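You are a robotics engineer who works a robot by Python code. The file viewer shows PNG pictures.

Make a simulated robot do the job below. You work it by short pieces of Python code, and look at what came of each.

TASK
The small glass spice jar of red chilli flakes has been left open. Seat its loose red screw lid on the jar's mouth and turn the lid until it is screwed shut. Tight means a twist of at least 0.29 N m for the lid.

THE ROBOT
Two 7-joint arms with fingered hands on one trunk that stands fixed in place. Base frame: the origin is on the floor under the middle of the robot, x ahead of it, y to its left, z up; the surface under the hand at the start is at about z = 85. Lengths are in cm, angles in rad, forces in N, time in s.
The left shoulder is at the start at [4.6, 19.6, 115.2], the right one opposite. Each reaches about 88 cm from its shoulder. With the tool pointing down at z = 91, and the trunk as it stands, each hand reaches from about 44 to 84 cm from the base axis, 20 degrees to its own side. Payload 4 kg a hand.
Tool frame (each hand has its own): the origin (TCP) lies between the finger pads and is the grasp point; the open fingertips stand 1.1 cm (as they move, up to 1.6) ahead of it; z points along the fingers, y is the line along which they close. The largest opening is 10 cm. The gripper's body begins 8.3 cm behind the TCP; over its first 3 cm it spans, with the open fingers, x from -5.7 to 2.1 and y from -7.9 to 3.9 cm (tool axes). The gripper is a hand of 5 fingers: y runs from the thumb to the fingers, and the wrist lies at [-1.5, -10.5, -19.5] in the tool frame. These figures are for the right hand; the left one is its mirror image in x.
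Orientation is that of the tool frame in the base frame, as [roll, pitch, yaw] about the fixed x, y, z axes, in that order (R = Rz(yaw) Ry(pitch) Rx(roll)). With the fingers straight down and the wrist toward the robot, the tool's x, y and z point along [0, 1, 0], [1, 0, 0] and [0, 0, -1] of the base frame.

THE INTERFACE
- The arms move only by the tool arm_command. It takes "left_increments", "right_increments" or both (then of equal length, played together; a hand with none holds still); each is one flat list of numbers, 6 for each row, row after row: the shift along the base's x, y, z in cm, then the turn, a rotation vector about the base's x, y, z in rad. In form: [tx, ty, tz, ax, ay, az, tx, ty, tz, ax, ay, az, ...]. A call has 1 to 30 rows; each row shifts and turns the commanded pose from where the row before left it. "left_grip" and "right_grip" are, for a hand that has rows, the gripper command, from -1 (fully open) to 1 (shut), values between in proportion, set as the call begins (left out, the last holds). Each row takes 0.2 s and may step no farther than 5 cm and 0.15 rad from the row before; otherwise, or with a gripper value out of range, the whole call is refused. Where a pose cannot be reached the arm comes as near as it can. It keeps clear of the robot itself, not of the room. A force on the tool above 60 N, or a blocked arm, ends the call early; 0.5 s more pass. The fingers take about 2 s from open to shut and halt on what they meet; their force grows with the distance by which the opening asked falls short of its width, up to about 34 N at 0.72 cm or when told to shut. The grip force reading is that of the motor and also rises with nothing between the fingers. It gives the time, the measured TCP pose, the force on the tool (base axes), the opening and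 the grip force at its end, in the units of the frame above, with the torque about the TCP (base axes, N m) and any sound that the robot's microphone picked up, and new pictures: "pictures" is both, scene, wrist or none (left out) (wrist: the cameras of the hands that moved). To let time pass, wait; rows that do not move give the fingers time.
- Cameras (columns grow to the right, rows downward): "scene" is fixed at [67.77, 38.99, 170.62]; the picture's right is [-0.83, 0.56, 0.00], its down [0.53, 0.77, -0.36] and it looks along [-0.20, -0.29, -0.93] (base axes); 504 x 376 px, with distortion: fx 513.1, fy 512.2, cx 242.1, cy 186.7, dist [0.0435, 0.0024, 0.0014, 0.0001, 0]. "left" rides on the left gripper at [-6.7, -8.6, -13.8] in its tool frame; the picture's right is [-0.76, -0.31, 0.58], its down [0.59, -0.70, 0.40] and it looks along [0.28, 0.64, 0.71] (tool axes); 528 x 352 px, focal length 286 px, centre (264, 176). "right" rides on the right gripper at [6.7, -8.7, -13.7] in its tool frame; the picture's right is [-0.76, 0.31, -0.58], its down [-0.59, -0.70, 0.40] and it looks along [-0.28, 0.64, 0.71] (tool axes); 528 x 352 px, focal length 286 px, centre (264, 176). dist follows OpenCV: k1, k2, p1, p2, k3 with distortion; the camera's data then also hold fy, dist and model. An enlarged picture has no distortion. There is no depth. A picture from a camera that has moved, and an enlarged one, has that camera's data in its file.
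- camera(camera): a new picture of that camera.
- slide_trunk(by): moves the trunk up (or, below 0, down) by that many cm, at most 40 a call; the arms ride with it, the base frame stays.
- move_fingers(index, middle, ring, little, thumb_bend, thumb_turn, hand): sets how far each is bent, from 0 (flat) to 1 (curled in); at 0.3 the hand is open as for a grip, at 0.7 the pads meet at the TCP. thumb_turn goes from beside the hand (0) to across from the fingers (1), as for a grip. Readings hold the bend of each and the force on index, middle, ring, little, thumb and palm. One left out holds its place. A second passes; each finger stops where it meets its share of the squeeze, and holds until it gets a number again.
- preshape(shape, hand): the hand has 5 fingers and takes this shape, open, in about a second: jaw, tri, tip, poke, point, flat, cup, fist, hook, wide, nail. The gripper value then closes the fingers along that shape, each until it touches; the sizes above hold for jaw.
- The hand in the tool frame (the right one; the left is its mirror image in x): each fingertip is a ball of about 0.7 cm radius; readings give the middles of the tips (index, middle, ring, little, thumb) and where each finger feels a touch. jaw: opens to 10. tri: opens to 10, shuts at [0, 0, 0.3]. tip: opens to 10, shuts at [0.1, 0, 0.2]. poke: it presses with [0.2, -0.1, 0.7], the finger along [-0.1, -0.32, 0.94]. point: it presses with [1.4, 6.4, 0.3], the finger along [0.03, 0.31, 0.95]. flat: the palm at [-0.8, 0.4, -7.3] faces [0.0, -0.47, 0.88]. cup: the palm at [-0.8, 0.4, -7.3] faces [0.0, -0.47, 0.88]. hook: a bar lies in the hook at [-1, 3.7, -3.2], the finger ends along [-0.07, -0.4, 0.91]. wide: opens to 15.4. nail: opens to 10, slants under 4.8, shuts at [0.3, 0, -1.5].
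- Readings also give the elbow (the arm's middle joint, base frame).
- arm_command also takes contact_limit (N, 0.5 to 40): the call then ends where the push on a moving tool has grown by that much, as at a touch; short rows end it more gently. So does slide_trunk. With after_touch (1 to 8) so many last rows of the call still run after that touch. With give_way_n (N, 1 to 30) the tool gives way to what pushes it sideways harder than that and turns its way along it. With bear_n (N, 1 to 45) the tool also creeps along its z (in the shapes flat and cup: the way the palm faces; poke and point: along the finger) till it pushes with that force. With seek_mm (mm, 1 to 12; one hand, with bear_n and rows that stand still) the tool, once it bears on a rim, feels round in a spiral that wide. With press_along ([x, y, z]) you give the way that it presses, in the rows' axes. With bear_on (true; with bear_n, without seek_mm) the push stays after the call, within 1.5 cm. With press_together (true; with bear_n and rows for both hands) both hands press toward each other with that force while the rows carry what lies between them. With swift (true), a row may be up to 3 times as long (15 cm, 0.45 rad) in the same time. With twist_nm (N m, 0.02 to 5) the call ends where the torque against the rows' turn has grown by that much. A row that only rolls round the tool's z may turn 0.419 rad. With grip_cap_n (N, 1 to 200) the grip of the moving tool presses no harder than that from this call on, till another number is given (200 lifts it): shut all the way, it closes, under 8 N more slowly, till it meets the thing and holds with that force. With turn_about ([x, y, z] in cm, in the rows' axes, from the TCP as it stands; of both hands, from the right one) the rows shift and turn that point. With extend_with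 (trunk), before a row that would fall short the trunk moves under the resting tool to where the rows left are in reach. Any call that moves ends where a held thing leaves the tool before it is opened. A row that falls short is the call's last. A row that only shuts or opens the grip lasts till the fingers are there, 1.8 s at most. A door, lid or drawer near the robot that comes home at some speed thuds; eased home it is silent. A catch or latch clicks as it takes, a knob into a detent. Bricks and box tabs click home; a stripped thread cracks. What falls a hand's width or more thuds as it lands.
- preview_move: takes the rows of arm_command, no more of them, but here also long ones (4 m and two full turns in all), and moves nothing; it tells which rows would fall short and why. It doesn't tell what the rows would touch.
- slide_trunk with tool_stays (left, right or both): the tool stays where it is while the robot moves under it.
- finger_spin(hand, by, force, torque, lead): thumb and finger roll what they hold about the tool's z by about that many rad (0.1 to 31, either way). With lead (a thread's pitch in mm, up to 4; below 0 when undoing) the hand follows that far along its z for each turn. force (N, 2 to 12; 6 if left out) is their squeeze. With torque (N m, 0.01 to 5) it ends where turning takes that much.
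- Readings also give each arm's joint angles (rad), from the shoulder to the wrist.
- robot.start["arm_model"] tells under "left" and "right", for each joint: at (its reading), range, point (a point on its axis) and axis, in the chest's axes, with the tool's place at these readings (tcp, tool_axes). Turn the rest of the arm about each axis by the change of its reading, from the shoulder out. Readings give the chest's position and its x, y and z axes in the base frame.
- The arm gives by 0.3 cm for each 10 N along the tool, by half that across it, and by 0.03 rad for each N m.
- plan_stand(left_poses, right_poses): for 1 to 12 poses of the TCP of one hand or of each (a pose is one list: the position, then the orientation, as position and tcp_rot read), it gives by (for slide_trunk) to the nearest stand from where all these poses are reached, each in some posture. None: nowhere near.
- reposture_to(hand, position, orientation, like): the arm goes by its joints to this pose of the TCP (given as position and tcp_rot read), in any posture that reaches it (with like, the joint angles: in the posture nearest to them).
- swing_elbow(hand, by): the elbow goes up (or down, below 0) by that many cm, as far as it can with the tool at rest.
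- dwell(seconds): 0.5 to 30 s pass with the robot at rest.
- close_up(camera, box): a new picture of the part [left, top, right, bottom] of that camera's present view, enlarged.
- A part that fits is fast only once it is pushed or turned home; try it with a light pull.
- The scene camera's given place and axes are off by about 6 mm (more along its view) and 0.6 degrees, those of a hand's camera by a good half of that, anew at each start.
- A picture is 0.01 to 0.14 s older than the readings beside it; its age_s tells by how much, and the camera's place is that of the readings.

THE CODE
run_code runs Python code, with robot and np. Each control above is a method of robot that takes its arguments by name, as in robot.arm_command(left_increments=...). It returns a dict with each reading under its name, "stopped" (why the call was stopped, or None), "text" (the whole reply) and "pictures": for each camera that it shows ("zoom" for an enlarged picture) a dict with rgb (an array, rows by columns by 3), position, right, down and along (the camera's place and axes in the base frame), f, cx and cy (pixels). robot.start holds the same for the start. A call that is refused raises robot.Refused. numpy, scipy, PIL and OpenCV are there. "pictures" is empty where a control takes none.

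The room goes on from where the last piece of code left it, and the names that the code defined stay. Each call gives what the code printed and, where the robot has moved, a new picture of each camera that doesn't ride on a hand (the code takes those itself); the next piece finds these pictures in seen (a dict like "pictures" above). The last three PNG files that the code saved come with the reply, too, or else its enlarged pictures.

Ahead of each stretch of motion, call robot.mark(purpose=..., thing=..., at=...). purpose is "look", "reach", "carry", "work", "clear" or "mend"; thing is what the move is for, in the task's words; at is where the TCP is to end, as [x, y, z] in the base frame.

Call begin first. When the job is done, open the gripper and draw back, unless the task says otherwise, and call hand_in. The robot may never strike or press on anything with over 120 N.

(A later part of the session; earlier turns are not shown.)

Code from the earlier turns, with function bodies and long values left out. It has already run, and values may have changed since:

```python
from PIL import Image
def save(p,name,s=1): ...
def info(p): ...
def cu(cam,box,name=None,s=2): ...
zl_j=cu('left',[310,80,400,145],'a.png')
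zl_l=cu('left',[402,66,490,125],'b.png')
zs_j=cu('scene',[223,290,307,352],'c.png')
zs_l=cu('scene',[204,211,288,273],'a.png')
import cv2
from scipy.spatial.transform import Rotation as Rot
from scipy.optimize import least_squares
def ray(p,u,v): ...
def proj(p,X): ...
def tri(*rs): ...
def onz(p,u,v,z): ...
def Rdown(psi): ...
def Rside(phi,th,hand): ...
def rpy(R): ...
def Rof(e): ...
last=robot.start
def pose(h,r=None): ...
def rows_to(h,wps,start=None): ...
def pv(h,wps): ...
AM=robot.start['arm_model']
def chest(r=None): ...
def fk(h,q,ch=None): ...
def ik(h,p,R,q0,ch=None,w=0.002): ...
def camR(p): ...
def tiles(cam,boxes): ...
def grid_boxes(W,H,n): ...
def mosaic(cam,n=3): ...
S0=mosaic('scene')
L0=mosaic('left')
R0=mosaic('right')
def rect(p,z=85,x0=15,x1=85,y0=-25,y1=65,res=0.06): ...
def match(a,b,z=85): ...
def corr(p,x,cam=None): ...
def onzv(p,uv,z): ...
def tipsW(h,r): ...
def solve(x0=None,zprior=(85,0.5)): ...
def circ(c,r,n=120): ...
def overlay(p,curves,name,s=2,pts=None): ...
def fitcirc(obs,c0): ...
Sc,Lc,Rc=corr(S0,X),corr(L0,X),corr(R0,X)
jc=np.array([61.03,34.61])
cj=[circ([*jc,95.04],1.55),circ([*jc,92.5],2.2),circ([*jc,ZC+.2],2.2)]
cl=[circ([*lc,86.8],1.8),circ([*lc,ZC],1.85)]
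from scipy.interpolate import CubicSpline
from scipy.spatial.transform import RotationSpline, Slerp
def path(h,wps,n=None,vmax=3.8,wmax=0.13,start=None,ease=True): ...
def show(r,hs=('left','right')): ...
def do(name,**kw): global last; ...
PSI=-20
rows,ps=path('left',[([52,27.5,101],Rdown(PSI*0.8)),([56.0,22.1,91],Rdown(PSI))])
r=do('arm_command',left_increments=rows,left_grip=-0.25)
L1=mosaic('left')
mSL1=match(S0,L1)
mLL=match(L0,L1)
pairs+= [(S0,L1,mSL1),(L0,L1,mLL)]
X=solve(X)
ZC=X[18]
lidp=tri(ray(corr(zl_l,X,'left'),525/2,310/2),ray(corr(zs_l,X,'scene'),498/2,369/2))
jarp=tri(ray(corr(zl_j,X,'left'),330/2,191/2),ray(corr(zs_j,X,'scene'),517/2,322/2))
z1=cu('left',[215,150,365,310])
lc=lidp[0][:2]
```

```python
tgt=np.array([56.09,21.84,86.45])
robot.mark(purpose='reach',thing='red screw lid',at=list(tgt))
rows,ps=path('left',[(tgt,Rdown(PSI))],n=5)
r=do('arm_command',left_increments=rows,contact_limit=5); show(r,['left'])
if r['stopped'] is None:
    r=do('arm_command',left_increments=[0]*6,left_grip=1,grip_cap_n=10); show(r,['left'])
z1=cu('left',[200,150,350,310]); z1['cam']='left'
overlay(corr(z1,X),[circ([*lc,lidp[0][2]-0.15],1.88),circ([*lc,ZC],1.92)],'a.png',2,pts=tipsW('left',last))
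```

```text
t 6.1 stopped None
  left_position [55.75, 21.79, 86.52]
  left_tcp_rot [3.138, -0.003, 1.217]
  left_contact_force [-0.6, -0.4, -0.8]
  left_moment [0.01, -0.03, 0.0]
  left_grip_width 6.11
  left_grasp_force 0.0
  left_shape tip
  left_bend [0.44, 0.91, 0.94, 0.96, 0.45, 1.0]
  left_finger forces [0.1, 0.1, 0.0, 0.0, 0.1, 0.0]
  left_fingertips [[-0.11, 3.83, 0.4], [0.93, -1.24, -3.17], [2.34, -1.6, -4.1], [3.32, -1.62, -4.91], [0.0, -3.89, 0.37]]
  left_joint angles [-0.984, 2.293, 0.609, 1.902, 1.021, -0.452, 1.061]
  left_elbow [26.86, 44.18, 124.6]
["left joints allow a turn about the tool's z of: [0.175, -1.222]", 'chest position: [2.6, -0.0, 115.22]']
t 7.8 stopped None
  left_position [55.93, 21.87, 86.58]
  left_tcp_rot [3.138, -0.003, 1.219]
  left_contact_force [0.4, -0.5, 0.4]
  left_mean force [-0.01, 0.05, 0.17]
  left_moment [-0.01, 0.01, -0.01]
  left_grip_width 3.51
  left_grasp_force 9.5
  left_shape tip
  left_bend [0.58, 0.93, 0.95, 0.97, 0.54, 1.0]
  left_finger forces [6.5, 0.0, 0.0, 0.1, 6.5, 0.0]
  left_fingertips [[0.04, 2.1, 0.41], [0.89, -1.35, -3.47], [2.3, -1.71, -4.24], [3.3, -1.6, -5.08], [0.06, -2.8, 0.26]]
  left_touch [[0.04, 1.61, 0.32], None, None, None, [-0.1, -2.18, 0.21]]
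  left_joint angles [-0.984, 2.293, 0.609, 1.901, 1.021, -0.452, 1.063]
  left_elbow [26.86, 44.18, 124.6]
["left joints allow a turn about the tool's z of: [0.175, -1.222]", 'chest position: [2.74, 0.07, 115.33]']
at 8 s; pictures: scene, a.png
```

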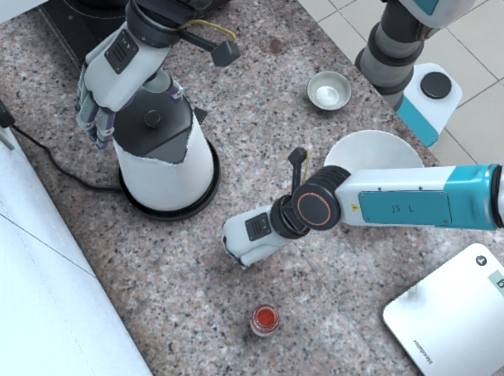

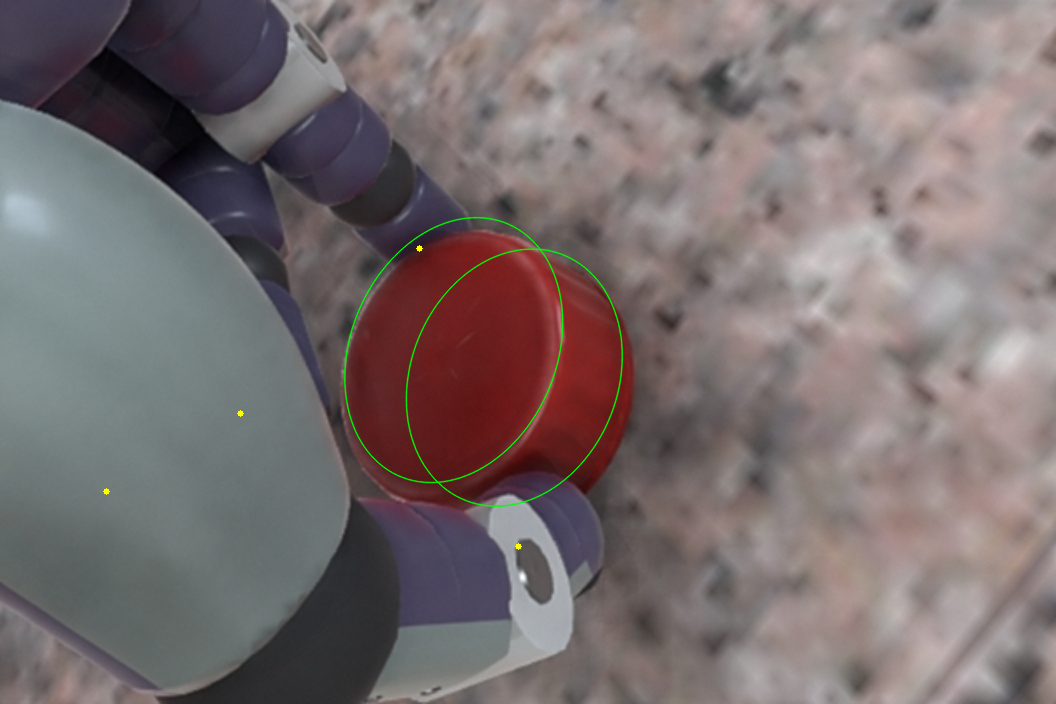

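```python
def cap(a,b,r0,r1=None,n=5):
    r1=r0 if r1 is None else r1
    return [np.r_[np.array(a)*(1-t)+np.array(b)*t,r0*(1-t)+r1*t] for t in np.linspace(0,1,n)]
def handmodel(tips,h):
    tips=np.array(tips,float).copy()
    if h=='left': tips[:,0]*=-1
    S=[]
    for i,xk in enumerate([1.2,-0.9,-2.9,-4.8]):
        k=np.array([xk,2.6,-7.6 if i<3 else -8.3]); t=tips[i]; m=(k+t)/2+np.array([0,1.3,0.3 if t[2]>-2.5 else 2])
        S+=cap(k,m,1.3,1.0,4)+cap(m,t,1.0,0.75,4)
    S+=cap([0.5,-3.3,-10],[0.2,(tips[4][1]-4.5)/2-0.3,-5],2.0,1.6,4)+cap([0.2,(tips[4][1]-4.5)/2-0.3,-5],tips[4],1.3,0.8,5)
    for xk in (0.5,-1.7,-3.9): S+=cap([xk,1.5,-8.8],[xk*0.7-0.5,-4.5,-12.5],2.0,2.6,5)
    S+=cap([-1.5,-6,-13.5],[-1.5,-10.5,-19.5],3.6,4.8,4)
    S+=cap([7.0,-9.4,-14.5],[0,-8,-15],2.2,0.8,4)
    S=np.array(S)
    if h=='left': S[:,0]*=-1
    return S
def world(S,p,R): return np.c_[S[:,:3]@R.T+p,S[:,3]]
def armS(h,q):
    pts=fk(h,q)[2]; return np.array(cap(pts[3],pts[4],5.8,5,3)+cap(pts[4],pts[5],5,4.4,8))
def dcone(S,c,z0,z1,r0,r1):
    rho=np.linalg.norm(S[:,:2]-c,axis=1); zz=np.linspace(z0,z1,25); rr=np.linspace(r0,r1,25)
    d=np.hypot(np.maximum(rho[:,None]-rr,0),S[:,2:3]-zz).min(1); return (d-S[:,3]).min()
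def clear(S,jar=False):
    d=dict(counter=(S[:,2]-S[:,3]-85).min(),kettle=min(dcone(S,[60,4],85,88,9,9),dcone(S,[60,4.3],88,107,7.9,6.1),dcone(S,[60,10.5],103,106.3,.8,1.7),dcone(S,[60,5],106,109,4,1.4),dcone(S,[60,-5],88,108,3,3),dcone(S,[50.5,1],88,100,1.5,1.5)),
      bowl=dcone(S,[33.2,26],85,93,4,8.4),dish=dcone(S,[27.6,7.4],85,89.5,3,4.2))
    if jar: d['jar']=dcone(S,[61.05,34.4],85,95,2.15,2.15)
    return {k:round(float(v),1) for k,v in d.items()}
def dSS(A,B): return round(float((np.linalg.norm(A[:,None,:3]-B[None,:,:3],axis=2)-A[:,3:]-B[:,3]).min()),1)
HR=handmodel(robot.start['right_fingertips'],'right'); HL=handmodel(last['left_fingertips'],'left')
tg=np.array(robot.start['right_fingertips']); tg[:,1]=[2.9,2.7,2.7,2.3,-2.9]; tg[:,2]+=0.3
HRg=handmodel(tg,'right')
def ikel(h,p,R,q0,ez):
    rg=np.array(AM[h]['range'])
    def f(q):
        a,A,pts=fk(h,q); return np.r_[(a-p),20*Rot.from_matrix(A@R.T).as_rotvec(),0.05*(pts[3][2]-ez)]
    s=least_squares(f,np.clip(q0,rg[:,0]+.03,rg[:,1]-.03),bounds=(rg[:,0]+.02,rg[:,1]-.02)); return s.x,np.linalg.norm(s.fun[:6])
for phi in [70,78,86]:
  for th in [20,30]:
    p=np.array([61.05,34.4,90]); R=Rside(phi,th,'right'); q0,_=ik('right',p,R,np.array(AM['right']['at']))
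    W=world(HRg,p,R)
    print(phi,th,'hand',clear(W),'left',[dSS(W,world(HL,np.array([61.05,34.4,94.9]),Rdown(ps_))) for ps_ in (0,-20,-40,-60,-80)])
    for ez in [93,100,107,114]:
        q,e=ikel('right',p,R,q0,ez); print('    ',round(e,2),q,fk('right',q)[2][3],clear(armS('right',q)))
r=robot.preview_move(right_increments=rows_to('right',[([58,22,112],Rside(80,55,'right'))])); print([k for k in r],r['text'])
```

```text
70 20 hand {'counter': 0.8, 'kettle': 9.7, 'bowl': 0.2, 'dish': 13.4} left [2.2, 2.2, 1.9, 2.0, 2.1]
     0.0 [ 0.84 -0.32 -1.    1.07 -0.38 -0.65  2.24] [27.52 -6.37 93.  ] {'counter': 1.9, 'kettle': 8.5, 'bowl': 0.4, 'dish': -0.2}
     0.0 [ 1.17 -0.22 -1.54  1.07 -0.19 -0.76  2.79] [ 33.84  -9.22 100.  ] {'counter': 5.9, 'kettle': 4.3, 'bowl': 0.6, 'dish': 6.8}
     0.02 [ 1.31 -0.23 -1.74  1.07 -0.11 -0.78  2.98] [ 35.29  -8.98 103.42] {'counter': 5.9, 'kettle': 3.4, 'bowl': 0.6, 'dish': 8.7}
     0.06 [ 1.31 -0.23 -1.74  1.07 -0.1  -0.78  2.98] [ 35.32  -8.97 103.51] {'counter': 5.9, 'kettle': 3.4, 'bowl': 0.6, 'dish': 8.8}
70 30 hand {'counter': 1.4, 'kettle': 10.3, 'bowl': 2.2, 'dish': 15.5} left [1.6, 1.8, 1.6, 1.4, 1.5]
     0.0 [ 0.84 -0.38 -0.91  1.06 -0.26 -0.81  1.94] [27.31 -4.56 93.97] {'counter': 3.2, 'kettle': 9.1, 'bowl': 1.6, 'dish': 0.1}
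     0.0 [ 1.16 -0.25 -1.41  1.06 -0.   -0.85  2.41] [ 33.42  -8.12 100.  ] {'counter': 8.4, 'kettle': 4.7, 'bowl': 2.6, 'dish': 7.4}
     0.0 [ 1.42 -0.26 -1.81  1.06  0.2  -0.82  2.79] [ 36.04  -7.84 107.  ] {'counter': 9.0, 'kettle': 3.7, 'bowl': 2.6, 'dish': 11.7}
     0.02 [ 1.56 -0.31 -2.01  1.06  0.31 -0.79  2.98] [ 36.29  -6.59 110.67] {'counter': 9.1, 'kettle': 5.0, 'bowl': 2.6, 'dish': 13.1}
78 20 hand {'counter': 0.8, 'kettle': 7.0, 'bowl': 2.9, 'dish': 14.0} left [2.3, 2.1, 1.9, 2.0, 2.2]
     0.0 [ 0.84 -0.29 -0.95  1.06 -0.13 -0.52  1.97] [28.11 -7.46 93.  ] {'counter': 1.9, 'kettle': 6.3, 'bowl': 3.1, 'dish': 1.4}
     0.0 [ 1.18 -0.17 -1.51  1.06 -0.13 -0.58  2.69] [ 34.32 -10.7  100.  ] {'counter': 5.9, 'kettle': 2.6, 'bowl': 3.3, 'dish': 8.1}
     0.02 [ 1.33 -0.18 -1.76  1.06 -0.11 -0.6   2.98] [ 35.99 -10.42 104.07] {'counter': 5.9, 'kettle': 1.7, 'bowl': 3.3, 'dish': 10.2}
     0.06 [ 1.34 -0.18 -1.76  1.06 -0.11 -0.6   2.98] [ 36.02 -10.41 104.16] {'counter': 5.9, 'kettle': 1.7, 'bowl': 3.3, 'dish': 10.2}
78 30 hand {'counter': 1.4, 'kettle': 8.0, 'bowl': 4.1, 'dish': 15.9} left [1.8, 1.7, 1.6, 1.4, 1.6]
     0.0 [ 0.82 -0.38 -0.8   1.07 -0.07 -0.71  1.63] [26.94 -4.77 93.43] {'counter': 2.6, 'kettle': 7.8, 'bowl': 3.3, 'dish': 0.2}
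     0.0 [ 1.16 -0.21 -1.38  1.07  0.11 -0.7   2.26] [ 33.97  -9.61 100.  ] {'counter': 8.4, 'kettle': 3.1, 'bowl': 4.5, 'dish': 8.6}
     0.0 [ 1.43 -0.21 -1.8   1.07  0.22 -0.65  2.7 ] [ 36.59  -9.46 107.  ] {'counter': 9.0, 'kettle': 2.2, 'bowl': 4.5, 'dish': 12.6}
     0.02 [ 1.58 -0.27 -2.05  1.07  0.27 -0.61  2.98] [ 36.88  -7.92 111.3 ] {'counter': 9.1, 'kettle': 3.7, 'bowl': 4.5, 'dish': 14.0}
86 20 hand {'counter': 0.8, 'kettle': 4.1, 'bowl': 5.8, 'dish': 15.3} left [2.2, 2.0, 2.0, 2.0, 2.3]
     0.0 [ 0.83 -0.3  -0.83  1.02  0.26 -0.44  1.46] [27.99 -7.23 93.  ] {'counter': 1.8, 'kettle': 4.2, 'bowl': 5.8, 'dish': 2.0}
     0.0 [ 1.18 -0.15 -1.47  1.02  0.   -0.38  2.49] [ 34.54 -11.47 100.  ] {'counter': 5.9, 'kettle': 1.0, 'bowl': 6.2, 'dish': 9.5}
     0.01 [ 1.35 -0.16 -1.76  1.02 -0.13 -0.39  2.98] [ 36.37 -11.25 104.5 ] {'counter': 5.9, 'kettle': -0.0, 'bowl': 6.2, 'dish': 11.7}
     0.06 [ 1.35 -0.16 -1.77  1.02 -0.13 -0.39  2.98] [ 36.4  -11.24 104.59] {'counter': 5.9, 'kettle': -0.0, 'bowl': 6.2, 'dish': 11.7}
86 30 hand {'counter': 1.4, 'kettle': 5.2, 'bowl': 6.4, 'dish': 16.9} left [1.9, 1.7, 1.4, 1.4, 1.8]
     0.0 [ 0.82 -0.38 -0.71  1.03  0.19 -0.65  1.29] [27.33 -4.96 93.7 ] {'counter': 2.9, 'kettle': 5.3, 'bowl': 5.4, 'dish': 1.1}
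     0.0 [ 1.16 -0.18 -1.34  1.03  0.3  -0.55  2.01] [ 34.24 -10.43 100.  ] {'counter': 8.4, 'kettle': 1.4, 'bowl': 6.8, 'dish': 9.7}
     0.0 [ 1.43 -0.18 -1.79  1.03  0.29 -0.46  2.57] [ 36.9  -10.47 107.  ] {'counter': 9.0, 'kettle': 0.6, 'bowl': 6.8, 'dish': 13.7}
     0.01 [ 1.59 -0.24 -2.07  1.03  0.22 -0.42  2.98] [ 37.22  -8.81 111.54] {'counter': 9.1, 'kettle': 2.4, 'bowl': 6.8, 'dish': 15.1}
['stopped', 'text', 'every row is in reach', 'right fingertips at the last pose, as now bent (base frame)', 'pictures'] every row is in reach
right fingertips at the last pose, as now bent (base frame): [[63.4, 21.5, 112.3], [63.4, 20.3, 111.0], [63.1, 18.7, 110.3], [62.3, 16.4, 111.2], [52.2, 23.2, 111.7]]
at 8 s; pictures: scene
```

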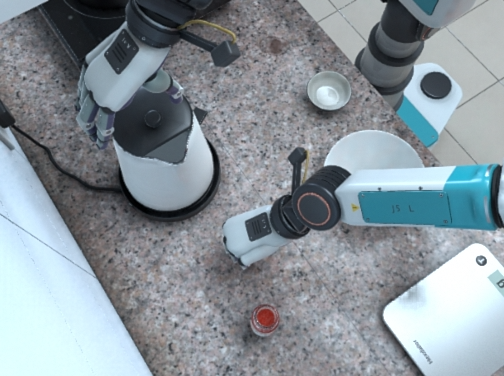

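```python
JC=np.array([61.05,34.4]); PHI,TH=75,28
Rg=Rside(PHI,TH,'right'); Pg=np.array([*JC,89.8])
tt=np.array(robot.start['right_fingertips']); tt[2]=[-2.4,-1.5,-3.4]; tt[3]=[-3.6,-1.4,-4.2]
HRt=handmodel(tt,'right')
def checkR(ps,pl=None,ezs=(98,106,114),H=None):
    q={e:np.array(last['right_joint angles']) for e in ezs}
    for i,(p,R) in enumerate(ps):
        W=world(HRt if H is None else H,p,R); s=f'{i} {p} {clear(W,True)}'
        for e in ezs:
            q[e],err=ikel('right',p,R,q[e],e); c=clear(armS('right',q[e])); s+=f" | e{fk('right',q[e])[2][3][2]:.0f} k{c['kettle']} b{c['bowl']}"+(' ERR' if err>0.3 else '')
        if pl is not None:
            WL=world(HL,*pl[min(i,len(pl)-1)]); s+=f' L{dSS(W,WL)} Ljar{clear(WL,True)["jar"]}'
        print(s)
PSI2=-25
rl,pl=path('left',[([56.3,22.6,92],Rdown(-20)),([58,27,98.3],Rdown(-22)),([61.1,34.3,99.2],Rdown(PSI2))],vmax=3.2)
w=[([58,12,115],Rside(82,72,'right')),([55.5,20,110],Rside(78,48,'right')),([57,24.5,100],Rside(PHI,34,'right')),(Pg-5.5*Rg[:,2],Rg),(Pg,Rg)]
rr,pr=path('right',w,vmax=3.5,wmax=0.125)
print(len(pl),len(pr)); checkR(pr,pl)
```

```text
9 16
0 [ 61.65   6.53 112.72] {'counter': 26.5, 'kettle': 3.8, 'bowl': 28.1, 'dish': 32.4, 'jar': 30.6} | e109 k10.1 b28.9 | e109 k10.2 b29.1 | e114 k12.7 b35.7 L16.3 Ljar5.5
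1 [ 60.48   8.1  113.73] {'counter': 27.5, 'kettle': 5.5, 'bowl': 27.3, 'dish': 32.3, 'jar': 29.9} | e109 k10.7 b29.5 | e110 k10.8 b29.6 | e114 k13.0 b35.5 L13.9 Ljar5.8
2 [ 59.01  10.26 114.71] {'counter': 28.3, 'kettle': 6.0, 'bowl': 26.3, 'dish': 32.2, 'jar': 29.0} | e109 k11.3 b29.0 | e109 k11.3 b29.1 | e114 k13.4 b35.2 L10.8 Ljar5.8
3 [ 57.72  12.56 114.98] {'counter': 28.5, 'kettle': 6.6, 'bowl': 25.1, 'dish': 32.0, 'jar': 27.7} | e107 k11.3 b26.4 | e108 k11.4 b26.6 | e114 k13.7 b34.8 L7.9 Ljar6.2
4 [ 56.68  14.97 114.34] {'counter': 27.7, 'kettle': 6.4, 'bowl': 23.4, 'dish': 31.3, 'jar': 25.7} | e104 k9.7 b19.9 | e106 k10.9 b25.6 | e114 k13.9 b34.1 L5.6 Ljar6.6
5 [ 55.94  17.32 112.88] {'counter': 26.2, 'kettle': 5.9, 'bowl': 21.3, 'dish': 30.5, 'jar': 23.0} | e101 k9.4 b18.6 | e106 k11.4 b27.3 | e114 k13.9 b32.4 L4.7 Ljar5.0
6 [ 55.55  19.44 110.75] {'counter': 24.0, 'kettle': 4.6, 'bowl': 18.9, 'dish': 29.5, 'jar': 20.0} | e98 k8.9 b16.9 | e106 k11.5 b26.9 | e114 k13.6 b29.4 L5.5 Ljar3.6
7 [ 55.53  21.14 108.09] {'counter': 21.2, 'kettle': 2.9, 'bowl': 16.4, 'dish': 27.8, 'jar': 16.8} | e98 k7.9 b19.8 | e106 k10.7 b24.7 | e114 k12.5 b25.4 L7.1 Ljar3.1
8 [ 55.87  22.51 105.06] {'counter': 18.2, 'kettle': 1.5, 'bowl': 14.0, 'dish': 24.2, 'jar': 13.8} | e98 k7.3 b19.3 | e106 k9.4 b21.3 | e114 k10.5 b21.3 L8.7 Ljar3.0
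9 [ 56.51  23.74 101.88] {'counter': 15.0, 'kettle': 2.4, 'bowl': 12.0, 'dish': 20.4, 'jar': 11.0} | e98 k6.1 b16.8 | e106 k7.5 b17.2 | e114 k8.4 b17.2 L7.9 Ljar3.0
10 [57.37 25.05 98.75] {'counter': 11.6, 'kettle': 3.0, 'bowl': 10.9, 'dish': 17.1, 'jar': 8.7} | e98 k4.5 b13.3 | e106 k5.3 b13.3 | e114 k6.9 b13.3 L7.3 Ljar3.0
11 [58.37 26.62 95.84] {'counter': 8.4, 'kettle': 3.9, 'bowl': 9.5, 'dish': 14.9, 'jar': 6.5} | e98 k3.3 b10.1 | e106 k3.3 b10.1 | e114 k5.0 b10.1 L6.8 Ljar3.0
12 [59.37 28.61 93.35] {'counter': 5.7, 'kettle': 5.3, 'bowl': 6.9, 'dish': 13.7, 'jar': 5.0} | e98 k2.8 b7.3 | e106 k1.9 b7.3 | e113 k3.6 b7.3 L6.4 Ljar3.0
13 [60.24 31.14 91.43] {'counter': 3.7, 'kettle': 7.2, 'bowl': 4.6, 'dish': 13.8, 'jar': 3.4} | e98 k3.2 b5.0 | e106 k1.7 b5.0 | e111 k2.8 b5.0 L6.3 Ljar3.0
14 [60.8  33.34 90.29] {'counter': 2.6, 'kettle': 8.3, 'bowl': 3.3, 'dish': 14.6, 'jar': 2.3} | e98 k3.9 b3.7 | e106 k2.1 b3.7 | e110 k3.0 b3.7 L5.5 Ljar3.0
15 [61.05 34.4  89.8 ] {'counter': 2.1, 'kettle': 8.9, 'bowl': 2.8, 'dish': 15.1, 'jar': 1.2} | e98 k4.5 b3.2 | e106 k2.5 b3.2 | e110 k3.4 b3.2 L5.0 Ljar3.0
at 8 s; pictures: none, as the robot has not moved
```

```python
w1=[([57.5,12.5,115],Rside(82,72,'right')),([54.3,22,110],Rside(76,48,'right')),([55.2,25.8,102],Rside(73,36,'right'))]
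rr,pr=path('right',w1,vmax=3.5,wmax=0.125)
n=len(pr)
rl,pl=path('left',[([56.3,22.6,92],Rdown(-20)),([58,27,98.3],Rdown(-22)),([61.1,34.3,99.2],Rdown(PSI2))],n=n-2)
rl=rl+[0.0]*12
checkR(pr,pl)
rr2,pr2=path('right',[([58.6,29.6,93.6],Rside(74,30,'right')),(Pg,Rg)],start=pr[-1],vmax=2.8)
checkR(pr2,pl[-1:])
print(robot.preview_move(left_increments=rl,right_increments=rr)['text'])
print(robot.preview_move(right_increments=rr+rr2)['text'])
```

```text
0 [ 61.6    6.56 112.71] {'counter': 26.5, 'kettle': 3.9, 'bowl': 28.0, 'dish': 32.4, 'jar': 30.5} | e109 k10.1 b29.0 | e109 k10.2 b29.2 | e114 k12.7 b35.7 L16.3 Ljar5.5
1 [ 60.32   8.2  113.7 ] {'counter': 27.4, 'kettle': 5.4, 'bowl': 27.2, 'dish': 32.2, 'jar': 29.8} | e109 k10.8 b29.7 | e110 k10.8 b29.8 | e114 k13.0 b35.5 L13.7 Ljar5.8
2 [ 58.69  10.51 114.69] {'counter': 28.3, 'kettle': 5.9, 'bowl': 26.1, 'dish': 32.0, 'jar': 28.8} | e109 k11.4 b29.3 | e110 k11.4 b29.4 | e114 k13.5 b35.0 L10.4 Ljar5.8
3 [ 57.21  13.05 114.99] {'counter': 28.5, 'kettle': 6.6, 'bowl': 24.7, 'dish': 31.7, 'jar': 27.3} | e108 k11.5 b27.0 | e108 k11.6 b27.2 | e114 k13.7 b34.4 L7.3 Ljar6.2
4 [ 55.94  15.83 114.42] {'counter': 27.8, 'kettle': 6.8, 'bowl': 23.0, 'dish': 31.2, 'jar': 25.2} | e104 k9.9 b19.9 | e106 k10.7 b24.6 | e114 k13.9 b33.4 L4.5 Ljar6.6
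5 [ 54.97  18.6  113.06] {'counter': 26.4, 'kettle': 6.6, 'bowl': 20.9, 'dish': 30.5, 'jar': 22.4} | e102 k9.7 b18.6 | e106 k11.2 b25.8 | e114 k13.8 b31.5 L3.1 Ljar5.0
6 [ 54.4   21.09 111.03] {'counter': 24.3, 'kettle': 6.2, 'bowl': 18.5, 'dish': 29.8, 'jar': 19.2} | e99 k9.3 b16.8 | e106 k10.9 b25.4 | e114 k13.5 b28.7 L3.6 Ljar3.6
7 [ 54.31  23.05 108.46] {'counter': 21.6, 'kettle': 4.8, 'bowl': 16.1, 'dish': 27.7, 'jar': 16.0} | e98 k8.3 b17.6 | e106 k10.4 b23.5 | e114 k12.9 b24.9 L5.2 Ljar3.1
8 [ 54.62  24.51 105.49] {'counter': 18.6, 'kettle': 4.0, 'bowl': 13.6, 'dish': 24.3, 'jar': 12.8} | e98 k7.6 b17.5 | e106 k9.4 b20.4 | e114 k11.3 b20.7 L6.8 Ljar3.0
9 [ 55.    25.4  103.12] {'counter': 16.2, 'kettle': 4.6, 'bowl': 11.9, 'dish': 21.3, 'jar': 10.5} | e98 k7.0 b16.0 | e106 k8.3 b17.4 | e114 k10.1 b17.4 L6.7 Ljar3.0
10 [ 55.2  25.8 102. ] {'counter': 15.1, 'kettle': 4.9, 'bowl': 11.3, 'dish': 19.9, 'jar': 9.5} | e98 k6.6 b15.0 | e106 k7.7 b15.9 | e114 k9.6 b15.9 L6.6 Ljar3.0
0 [ 55.51  26.06 101.13] {'counter': 14.2, 'kettle': 4.9, 'bowl': 10.9, 'dish': 19.1, 'jar': 8.8} | e98 k6.3 b14.4 | e106 k7.2 b14.9 | e114 k9.1 b14.9 L6.4 Ljar3.0
1 [56.19 26.66 99.29] {'counter': 12.2, 'kettle': 5.0, 'bowl': 10.3, 'dish': 17.5, 'jar': 7.4} | e98 k5.6 b12.7 | e106 k6.2 b12.9 | e114 k8.2 b12.9 L6.1 Ljar3.0
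2 [57.1  27.56 96.93] {'counter': 9.7, 'kettle': 5.4, 'bowl': 9.4, 'dish': 15.6, 'jar': 5.8} | e98 k4.6 b10.3 | e106 k4.7 b10.3 | e114 k6.8 b10.3 L5.7 Ljar3.0
3 [58.02 28.72 94.77] {'counter': 7.4, 'kettle': 6.0, 'bowl': 7.4, 'dish': 14.3, 'jar': 4.4} | e98 k3.9 b8.0 | e106 k3.4 b8.0 | e114 k5.4 b8.0 L5.4 Ljar3.0
4 [58.98 30.24 92.92] {'counter': 5.4, 'kettle': 7.0, 'bowl': 5.6, 'dish': 13.8, 'jar': 3.4} | e98 k3.7 b6.0 | e106 k2.6 b6.0 | e113 k4.4 b6.0 L5.6 Ljar3.0
5 [59.96 32.12 91.35] {'counter': 3.7, 'kettle': 8.3, 'bowl': 4.1, 'dish': 14.2, 'jar': 2.6} | e98 k3.8 b4.4 | e106 k2.2 b4.4 | e111 k3.6 b4.5 L5.6 Ljar3.0
6 [60.7  33.66 90.28] {'counter': 2.6, 'kettle': 8.7, 'bowl': 3.2, 'dish': 14.8, 'jar': 2.0} | e98 k4.1 b3.5 | e106 k2.4 b3.5 | e110 k3.3 b3.6 L5.2 Ljar3.0
7 [61.05 34.4  89.8 ] {'counter': 2.1, 'kettle': 8.9, 'bowl': 2.8, 'dish': 15.1, 'jar': 1.2} | e98 k4.5 b3.2 | e106 k2.5 b3.2 | e110 k3.4 b3.2 L5.0 Ljar3.0
every row is in reach
left fingertips at the last pose, as now bent (base frame): [[62.8, 33.5, 98.8], [60.1, 35.7, 102.7], [60.4, 37.2, 103.5], [60.9, 38.0, 104.3], [58.4, 35.6, 98.9]]
right fingertips at the last pose, as now bent (base frame): [[60.5, 24.5, 102.4], [60.5, 23.8, 100.8], [60.1, 22.5, 99.7], [59.0, 20.2, 99.7], [49.7, 27.7, 101.7]]
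right hand would fall short: row 8, 9, 10, 11, 12, 13, 14, 15, 16, 17, 18, 19 (row 8: the arm would meet the other arm; short by 1.5 cm and 0.052 rad; the last pose is in reach with the trunk moved by -15.0 cm; with extend_with the robot looks for a place from which the rows are in reach)
right fingertips at the last pose, as now bent (base frame): [[66.4, 33.2, 90.2], [66.4, 32.7, 88.6], [66.1, 31.6, 87.2], [65.1, 29.3, 86.9], [55.4, 36.1, 89.6]]
at 8 s; pictures: scene
```

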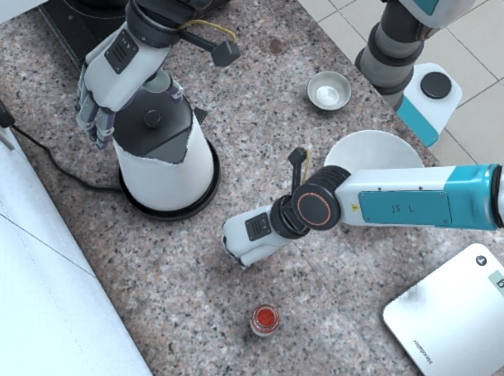

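```python
ext=rows_to('left',[([61.05,34.4,95.3],Rdown(PSI2)),([61.05,34.4,95.0],Rdown(PSI2-20)),([61.05,34.4,95.0],Rdown(PSI2-40)),([61.05,34.4,95.0],Rdown(PSI2-60)),([61.05,34.4,95.0],Rdown(PSI2-80))],start=pl[-1])
print(robot.preview_move(left_increments=rl+[0.0]*len(rr2)+ext,right_increments=rr+rr2+[0.0]*len(ext))['text'])
```

```text
left hand would fall short: row 24 (row 24: joint 1, 5 at its end (1 is at the shoulder); short by 0.1 cm and 0.279 rad; another posture of the arm reaches the last pose; with extend_with the robot looks for a place from which the rows are in reach)
left fingertips at the last pose, as now bent (base frame): [[60.3, 32.5, 94.6], [62.1, 35.5, 98.5], [63.5, 35.5, 99.3], [64.5, 35.2, 100.1], [61.6, 37.2, 94.7]]
right fingertips at the last pose, as now bent (base frame): [[66.4, 33.2, 90.2], [66.4, 32.7, 88.6], [66.1, 31.6, 87.2], [65.1, 29.3, 86.9], [55.4, 36.1, 89.6]]
at 8 s; pictures: scene
```

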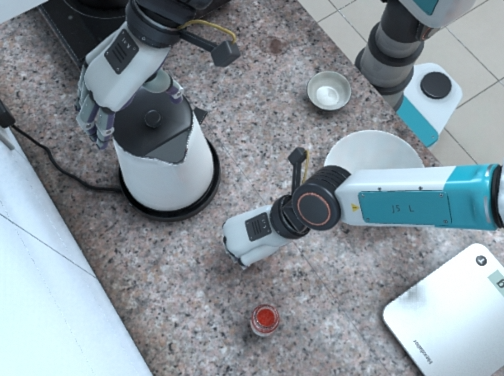

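```python
robot.mark(purpose='reach',thing='glass spice jar',at=[61.05,34.4,89.8])
r=do('preshape',shape='tri',hand='right'); print(r['right_fingertips'],r['right_finger forces'],r['left_finger forces'])
robot.mark(purpose='carry',thing='red screw lid',at=[61.1,34.3,99.2])
r=do('arm_command',left_increments=rl,right_increments=rr); show(r)
print(clear(armS('right',r['right_joint angles'])))
L2=mosaic('left'); R2=mosaic('right'); save(L2,'a.png'); save(R2,'b.png'); r2=r
```

```text
[[0.93, 5.51, 0.02], [-0.91, 5.78, 0.43], [-2.52, -1.58, -3.69], [-3.63, -1.3, -4.03], [0.04, -5.84, 0.29]] [0.1, 0.0, 0.0, 0.0, 0.1, 0.1] [9.3, 0.0, 0.0, 0.0, 9.3, 0.0]
t 11.7 stopped None
  left_position [60.89, 34.31, 99.14]
  left_tcp_rot [-3.136, -0.006, 1.139]
  left_contact_force [-0.4, -0.2, -0.2]
  left_moment [-0.01, 0.0, 0.01]
  left_grip_width 3.23
  left_grasp_force 9.7
  left_shape tip
  left_bend [0.58, 1.0, 1.0, 1.0, 0.55, 1.0]
  left_finger forces [9.2, 0.0, 0.0, 0.0, 9.3, 0.0]
  left_fingertips [[0.04, 2.1, 0.41], [0.84, -1.51, -4.95], [2.34, -1.97, -5.49], [3.15, -1.7, -6.22], [-0.03, -2.7, 0.31]]
  left_touch [[-0.02, 1.64, 0.27], None, None, None, [-0.11, -2.29, 0.29]]
  left_joint angles [-0.833, 2.135, 0.723, 1.536, 2.0, -0.686, -0.14]
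  left_elbow [21.71, 47.29, 125.14]
  right_position [55.16, 25.92, 101.88]
  right_tcp_rot [3.137, -0.941, 1.278]
  right_contact_force [0.0, -0.5, -0.4]
  right_moment [0.01, -0.03, 0.0]
  right_grip_width 9.96
  right_grasp_force 0.0
  right_shape tri
  right_bend [0.31, 0.3, 0.94, 0.95, 0.29, 0.98]
  right_finger forces [0.1, 0.0, 0.0, 0.0, 0.0, 0.0]
  right_fingertips [[0.93, 5.51, 0.02], [-0.91, 5.78, 0.43], [-2.36, -1.62, -4.13], [-3.46, -1.5, -4.77], [0.04, -5.84, 0.29]]
  right_joint angles [1.285, 0.021, -1.278, 1.689, 0.302, -1.279, 2.182]
  right_elbow [36.97, -17.25, 103.5]
["left joints allow a turn about the tool's z of: [1.222, -2.269]", "right joints allow a turn about the tool's z of: [1.745, -6.283]", 'chest position: [2.62, -0.01, 115.31]']
{'counter': 12.7, 'kettle': 7.1, 'bowl': 15.7, 'dish': 16.3}
at 12 s; pictures: scene, a.png, b.png
```

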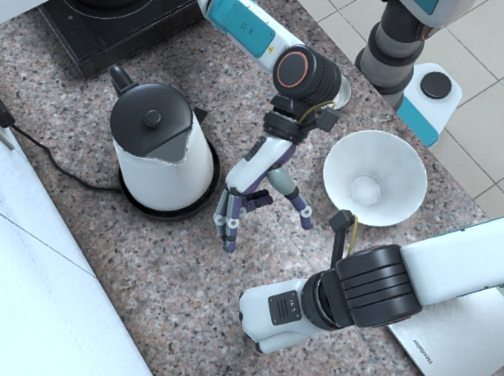

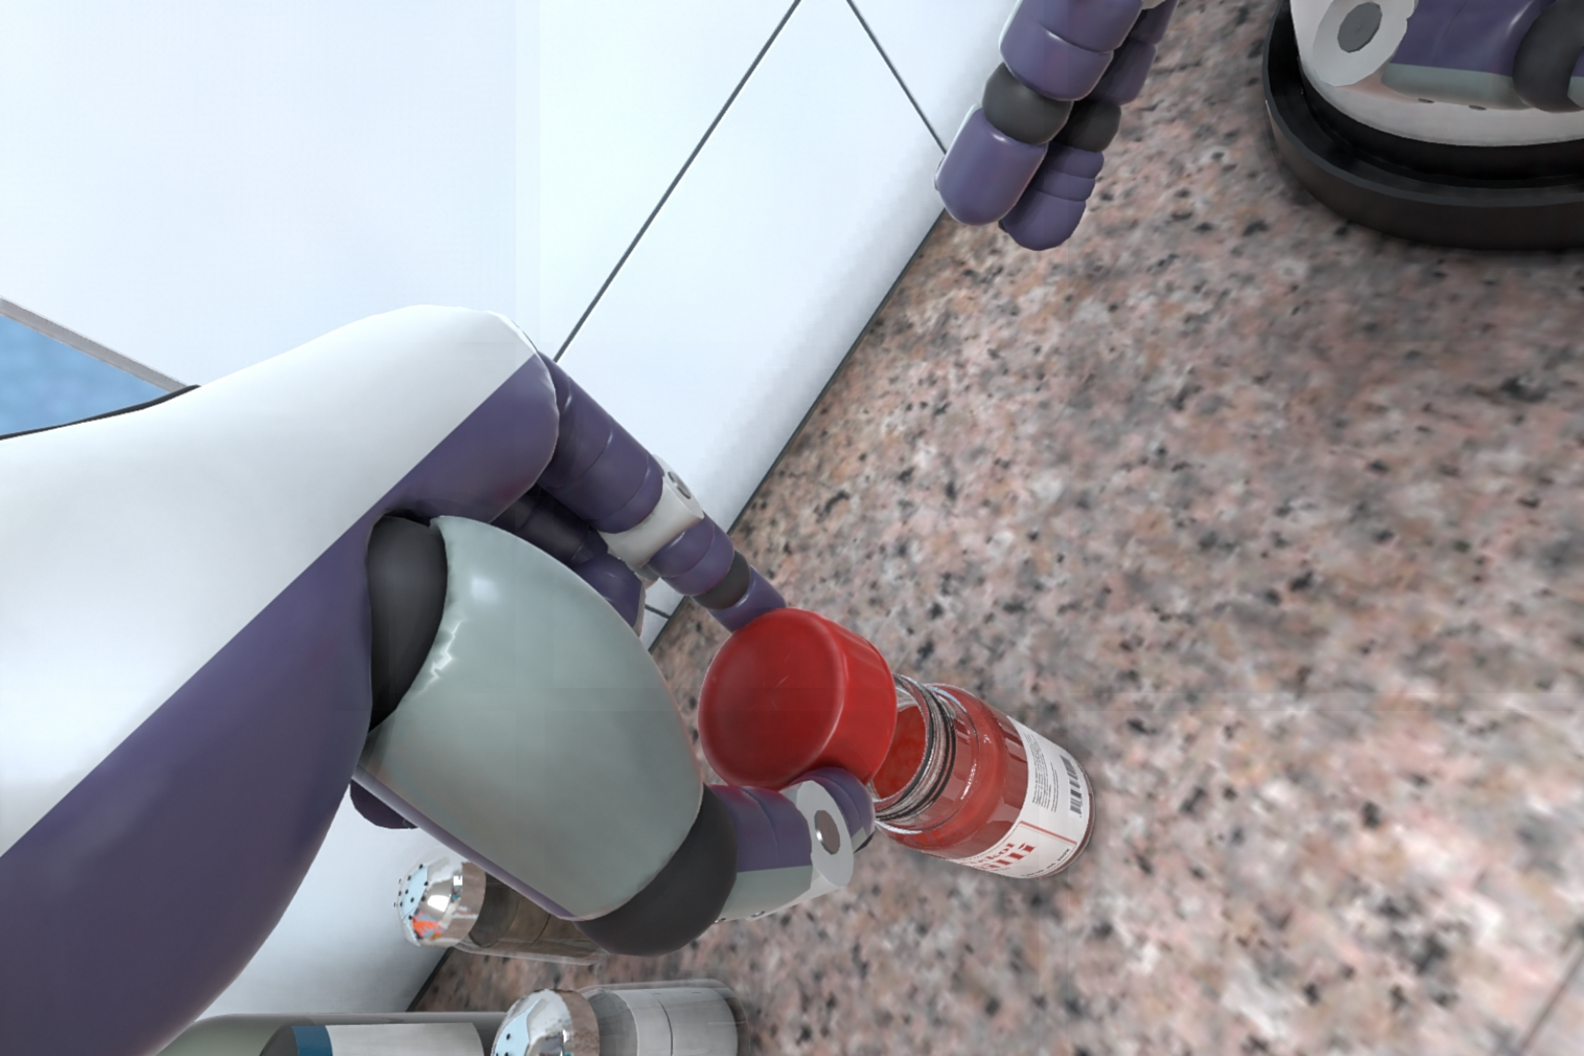

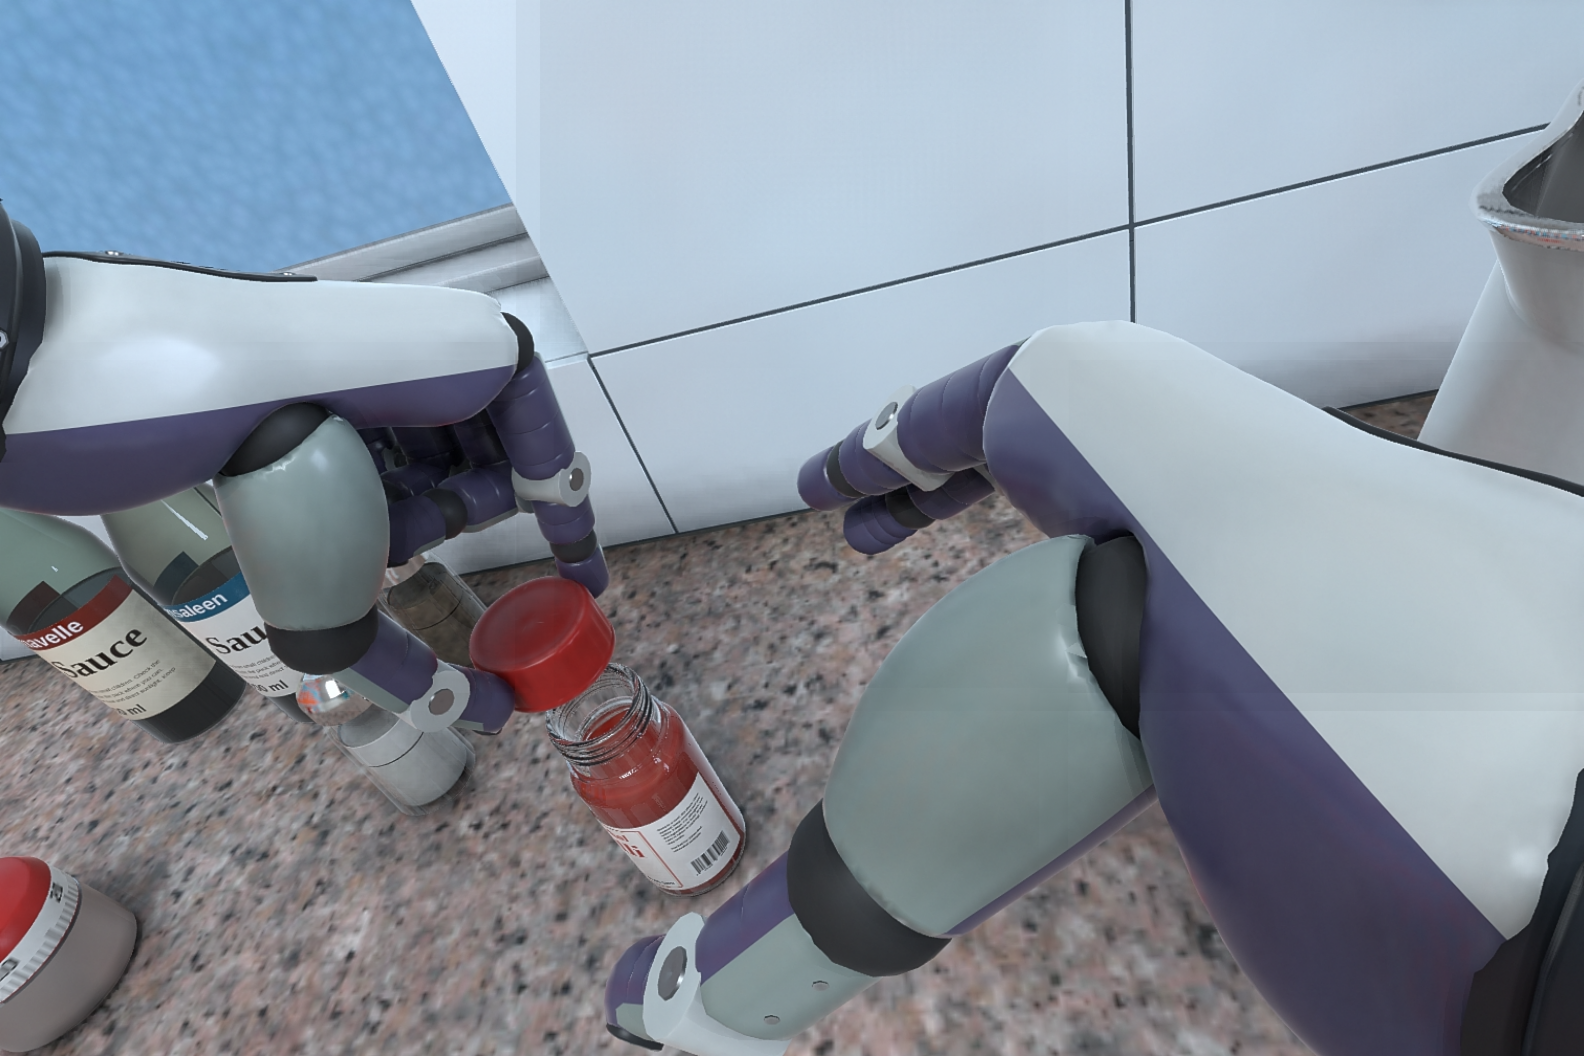

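```python
for a,b in [(S0,L2),(S0,R2)]:
    m=match(a,b); pairs.append((a,b,m))
X=solve(X); ZC=X[18]
jarp=tri(ray(corr(zl_j,X,'left'),330/2,191/2),ray(corr(zs_j,X,'scene'),517/2,322/2)); print('jar',jarp)
zr=cu('right',[140,175,270,305]); zr['cam']='right'
zl=cu('left',[220,190,380,300]); zl['cam']='left'
jc=jarp[0][:2]; zt=jarp[0][2]
cj=[circ([*jc,zt],1.6),circ([*jc,ZC+.25],2.14)]
p,R=pose('left'); lt=np.array([-0.06,-0.32,-0.07])
cl=[circ(lt+[0,0,0.15],1.88)@R.T+p,circ(lt+[0,0,1.65],1.92)@R.T+p]
overlay(corr(zr,X),cj+cl,'a.png',3,pts=tipsW('left',last)); overlay(corr(zl,X),cj+cl,'b.png',3,pts=tipsW('left',last))
```

```text
matches 1586 1581 mean shift [2.18 1.16 0.  ] range [48.12  3.32 85.  ] [77.9  41.14 85.  ]
matches 611 608 mean shift [1.38 1.22 0.  ] range [52.25  0.48 85.  ] [77.36 45.61 85.  ]
rms 0.043910929537348174 z 84.89577854496335 0.04680768979008158
scene [-0.96 -0.24 -0.48] [-0.21 -0.38 -1.38]
left [ 0.01  0.04 -0.25] [ 0.84  0.14 -0.18]
right [-0.38  0.06 -0.66] [ 0.08 -0.16 -0.46]
jar (array([60.84, 34.4 , 94.79]), [np.float64(0.040839940976741575), np.float64(0.04083994097674685)])
at 12 s; pictures: a.png, b.png
```

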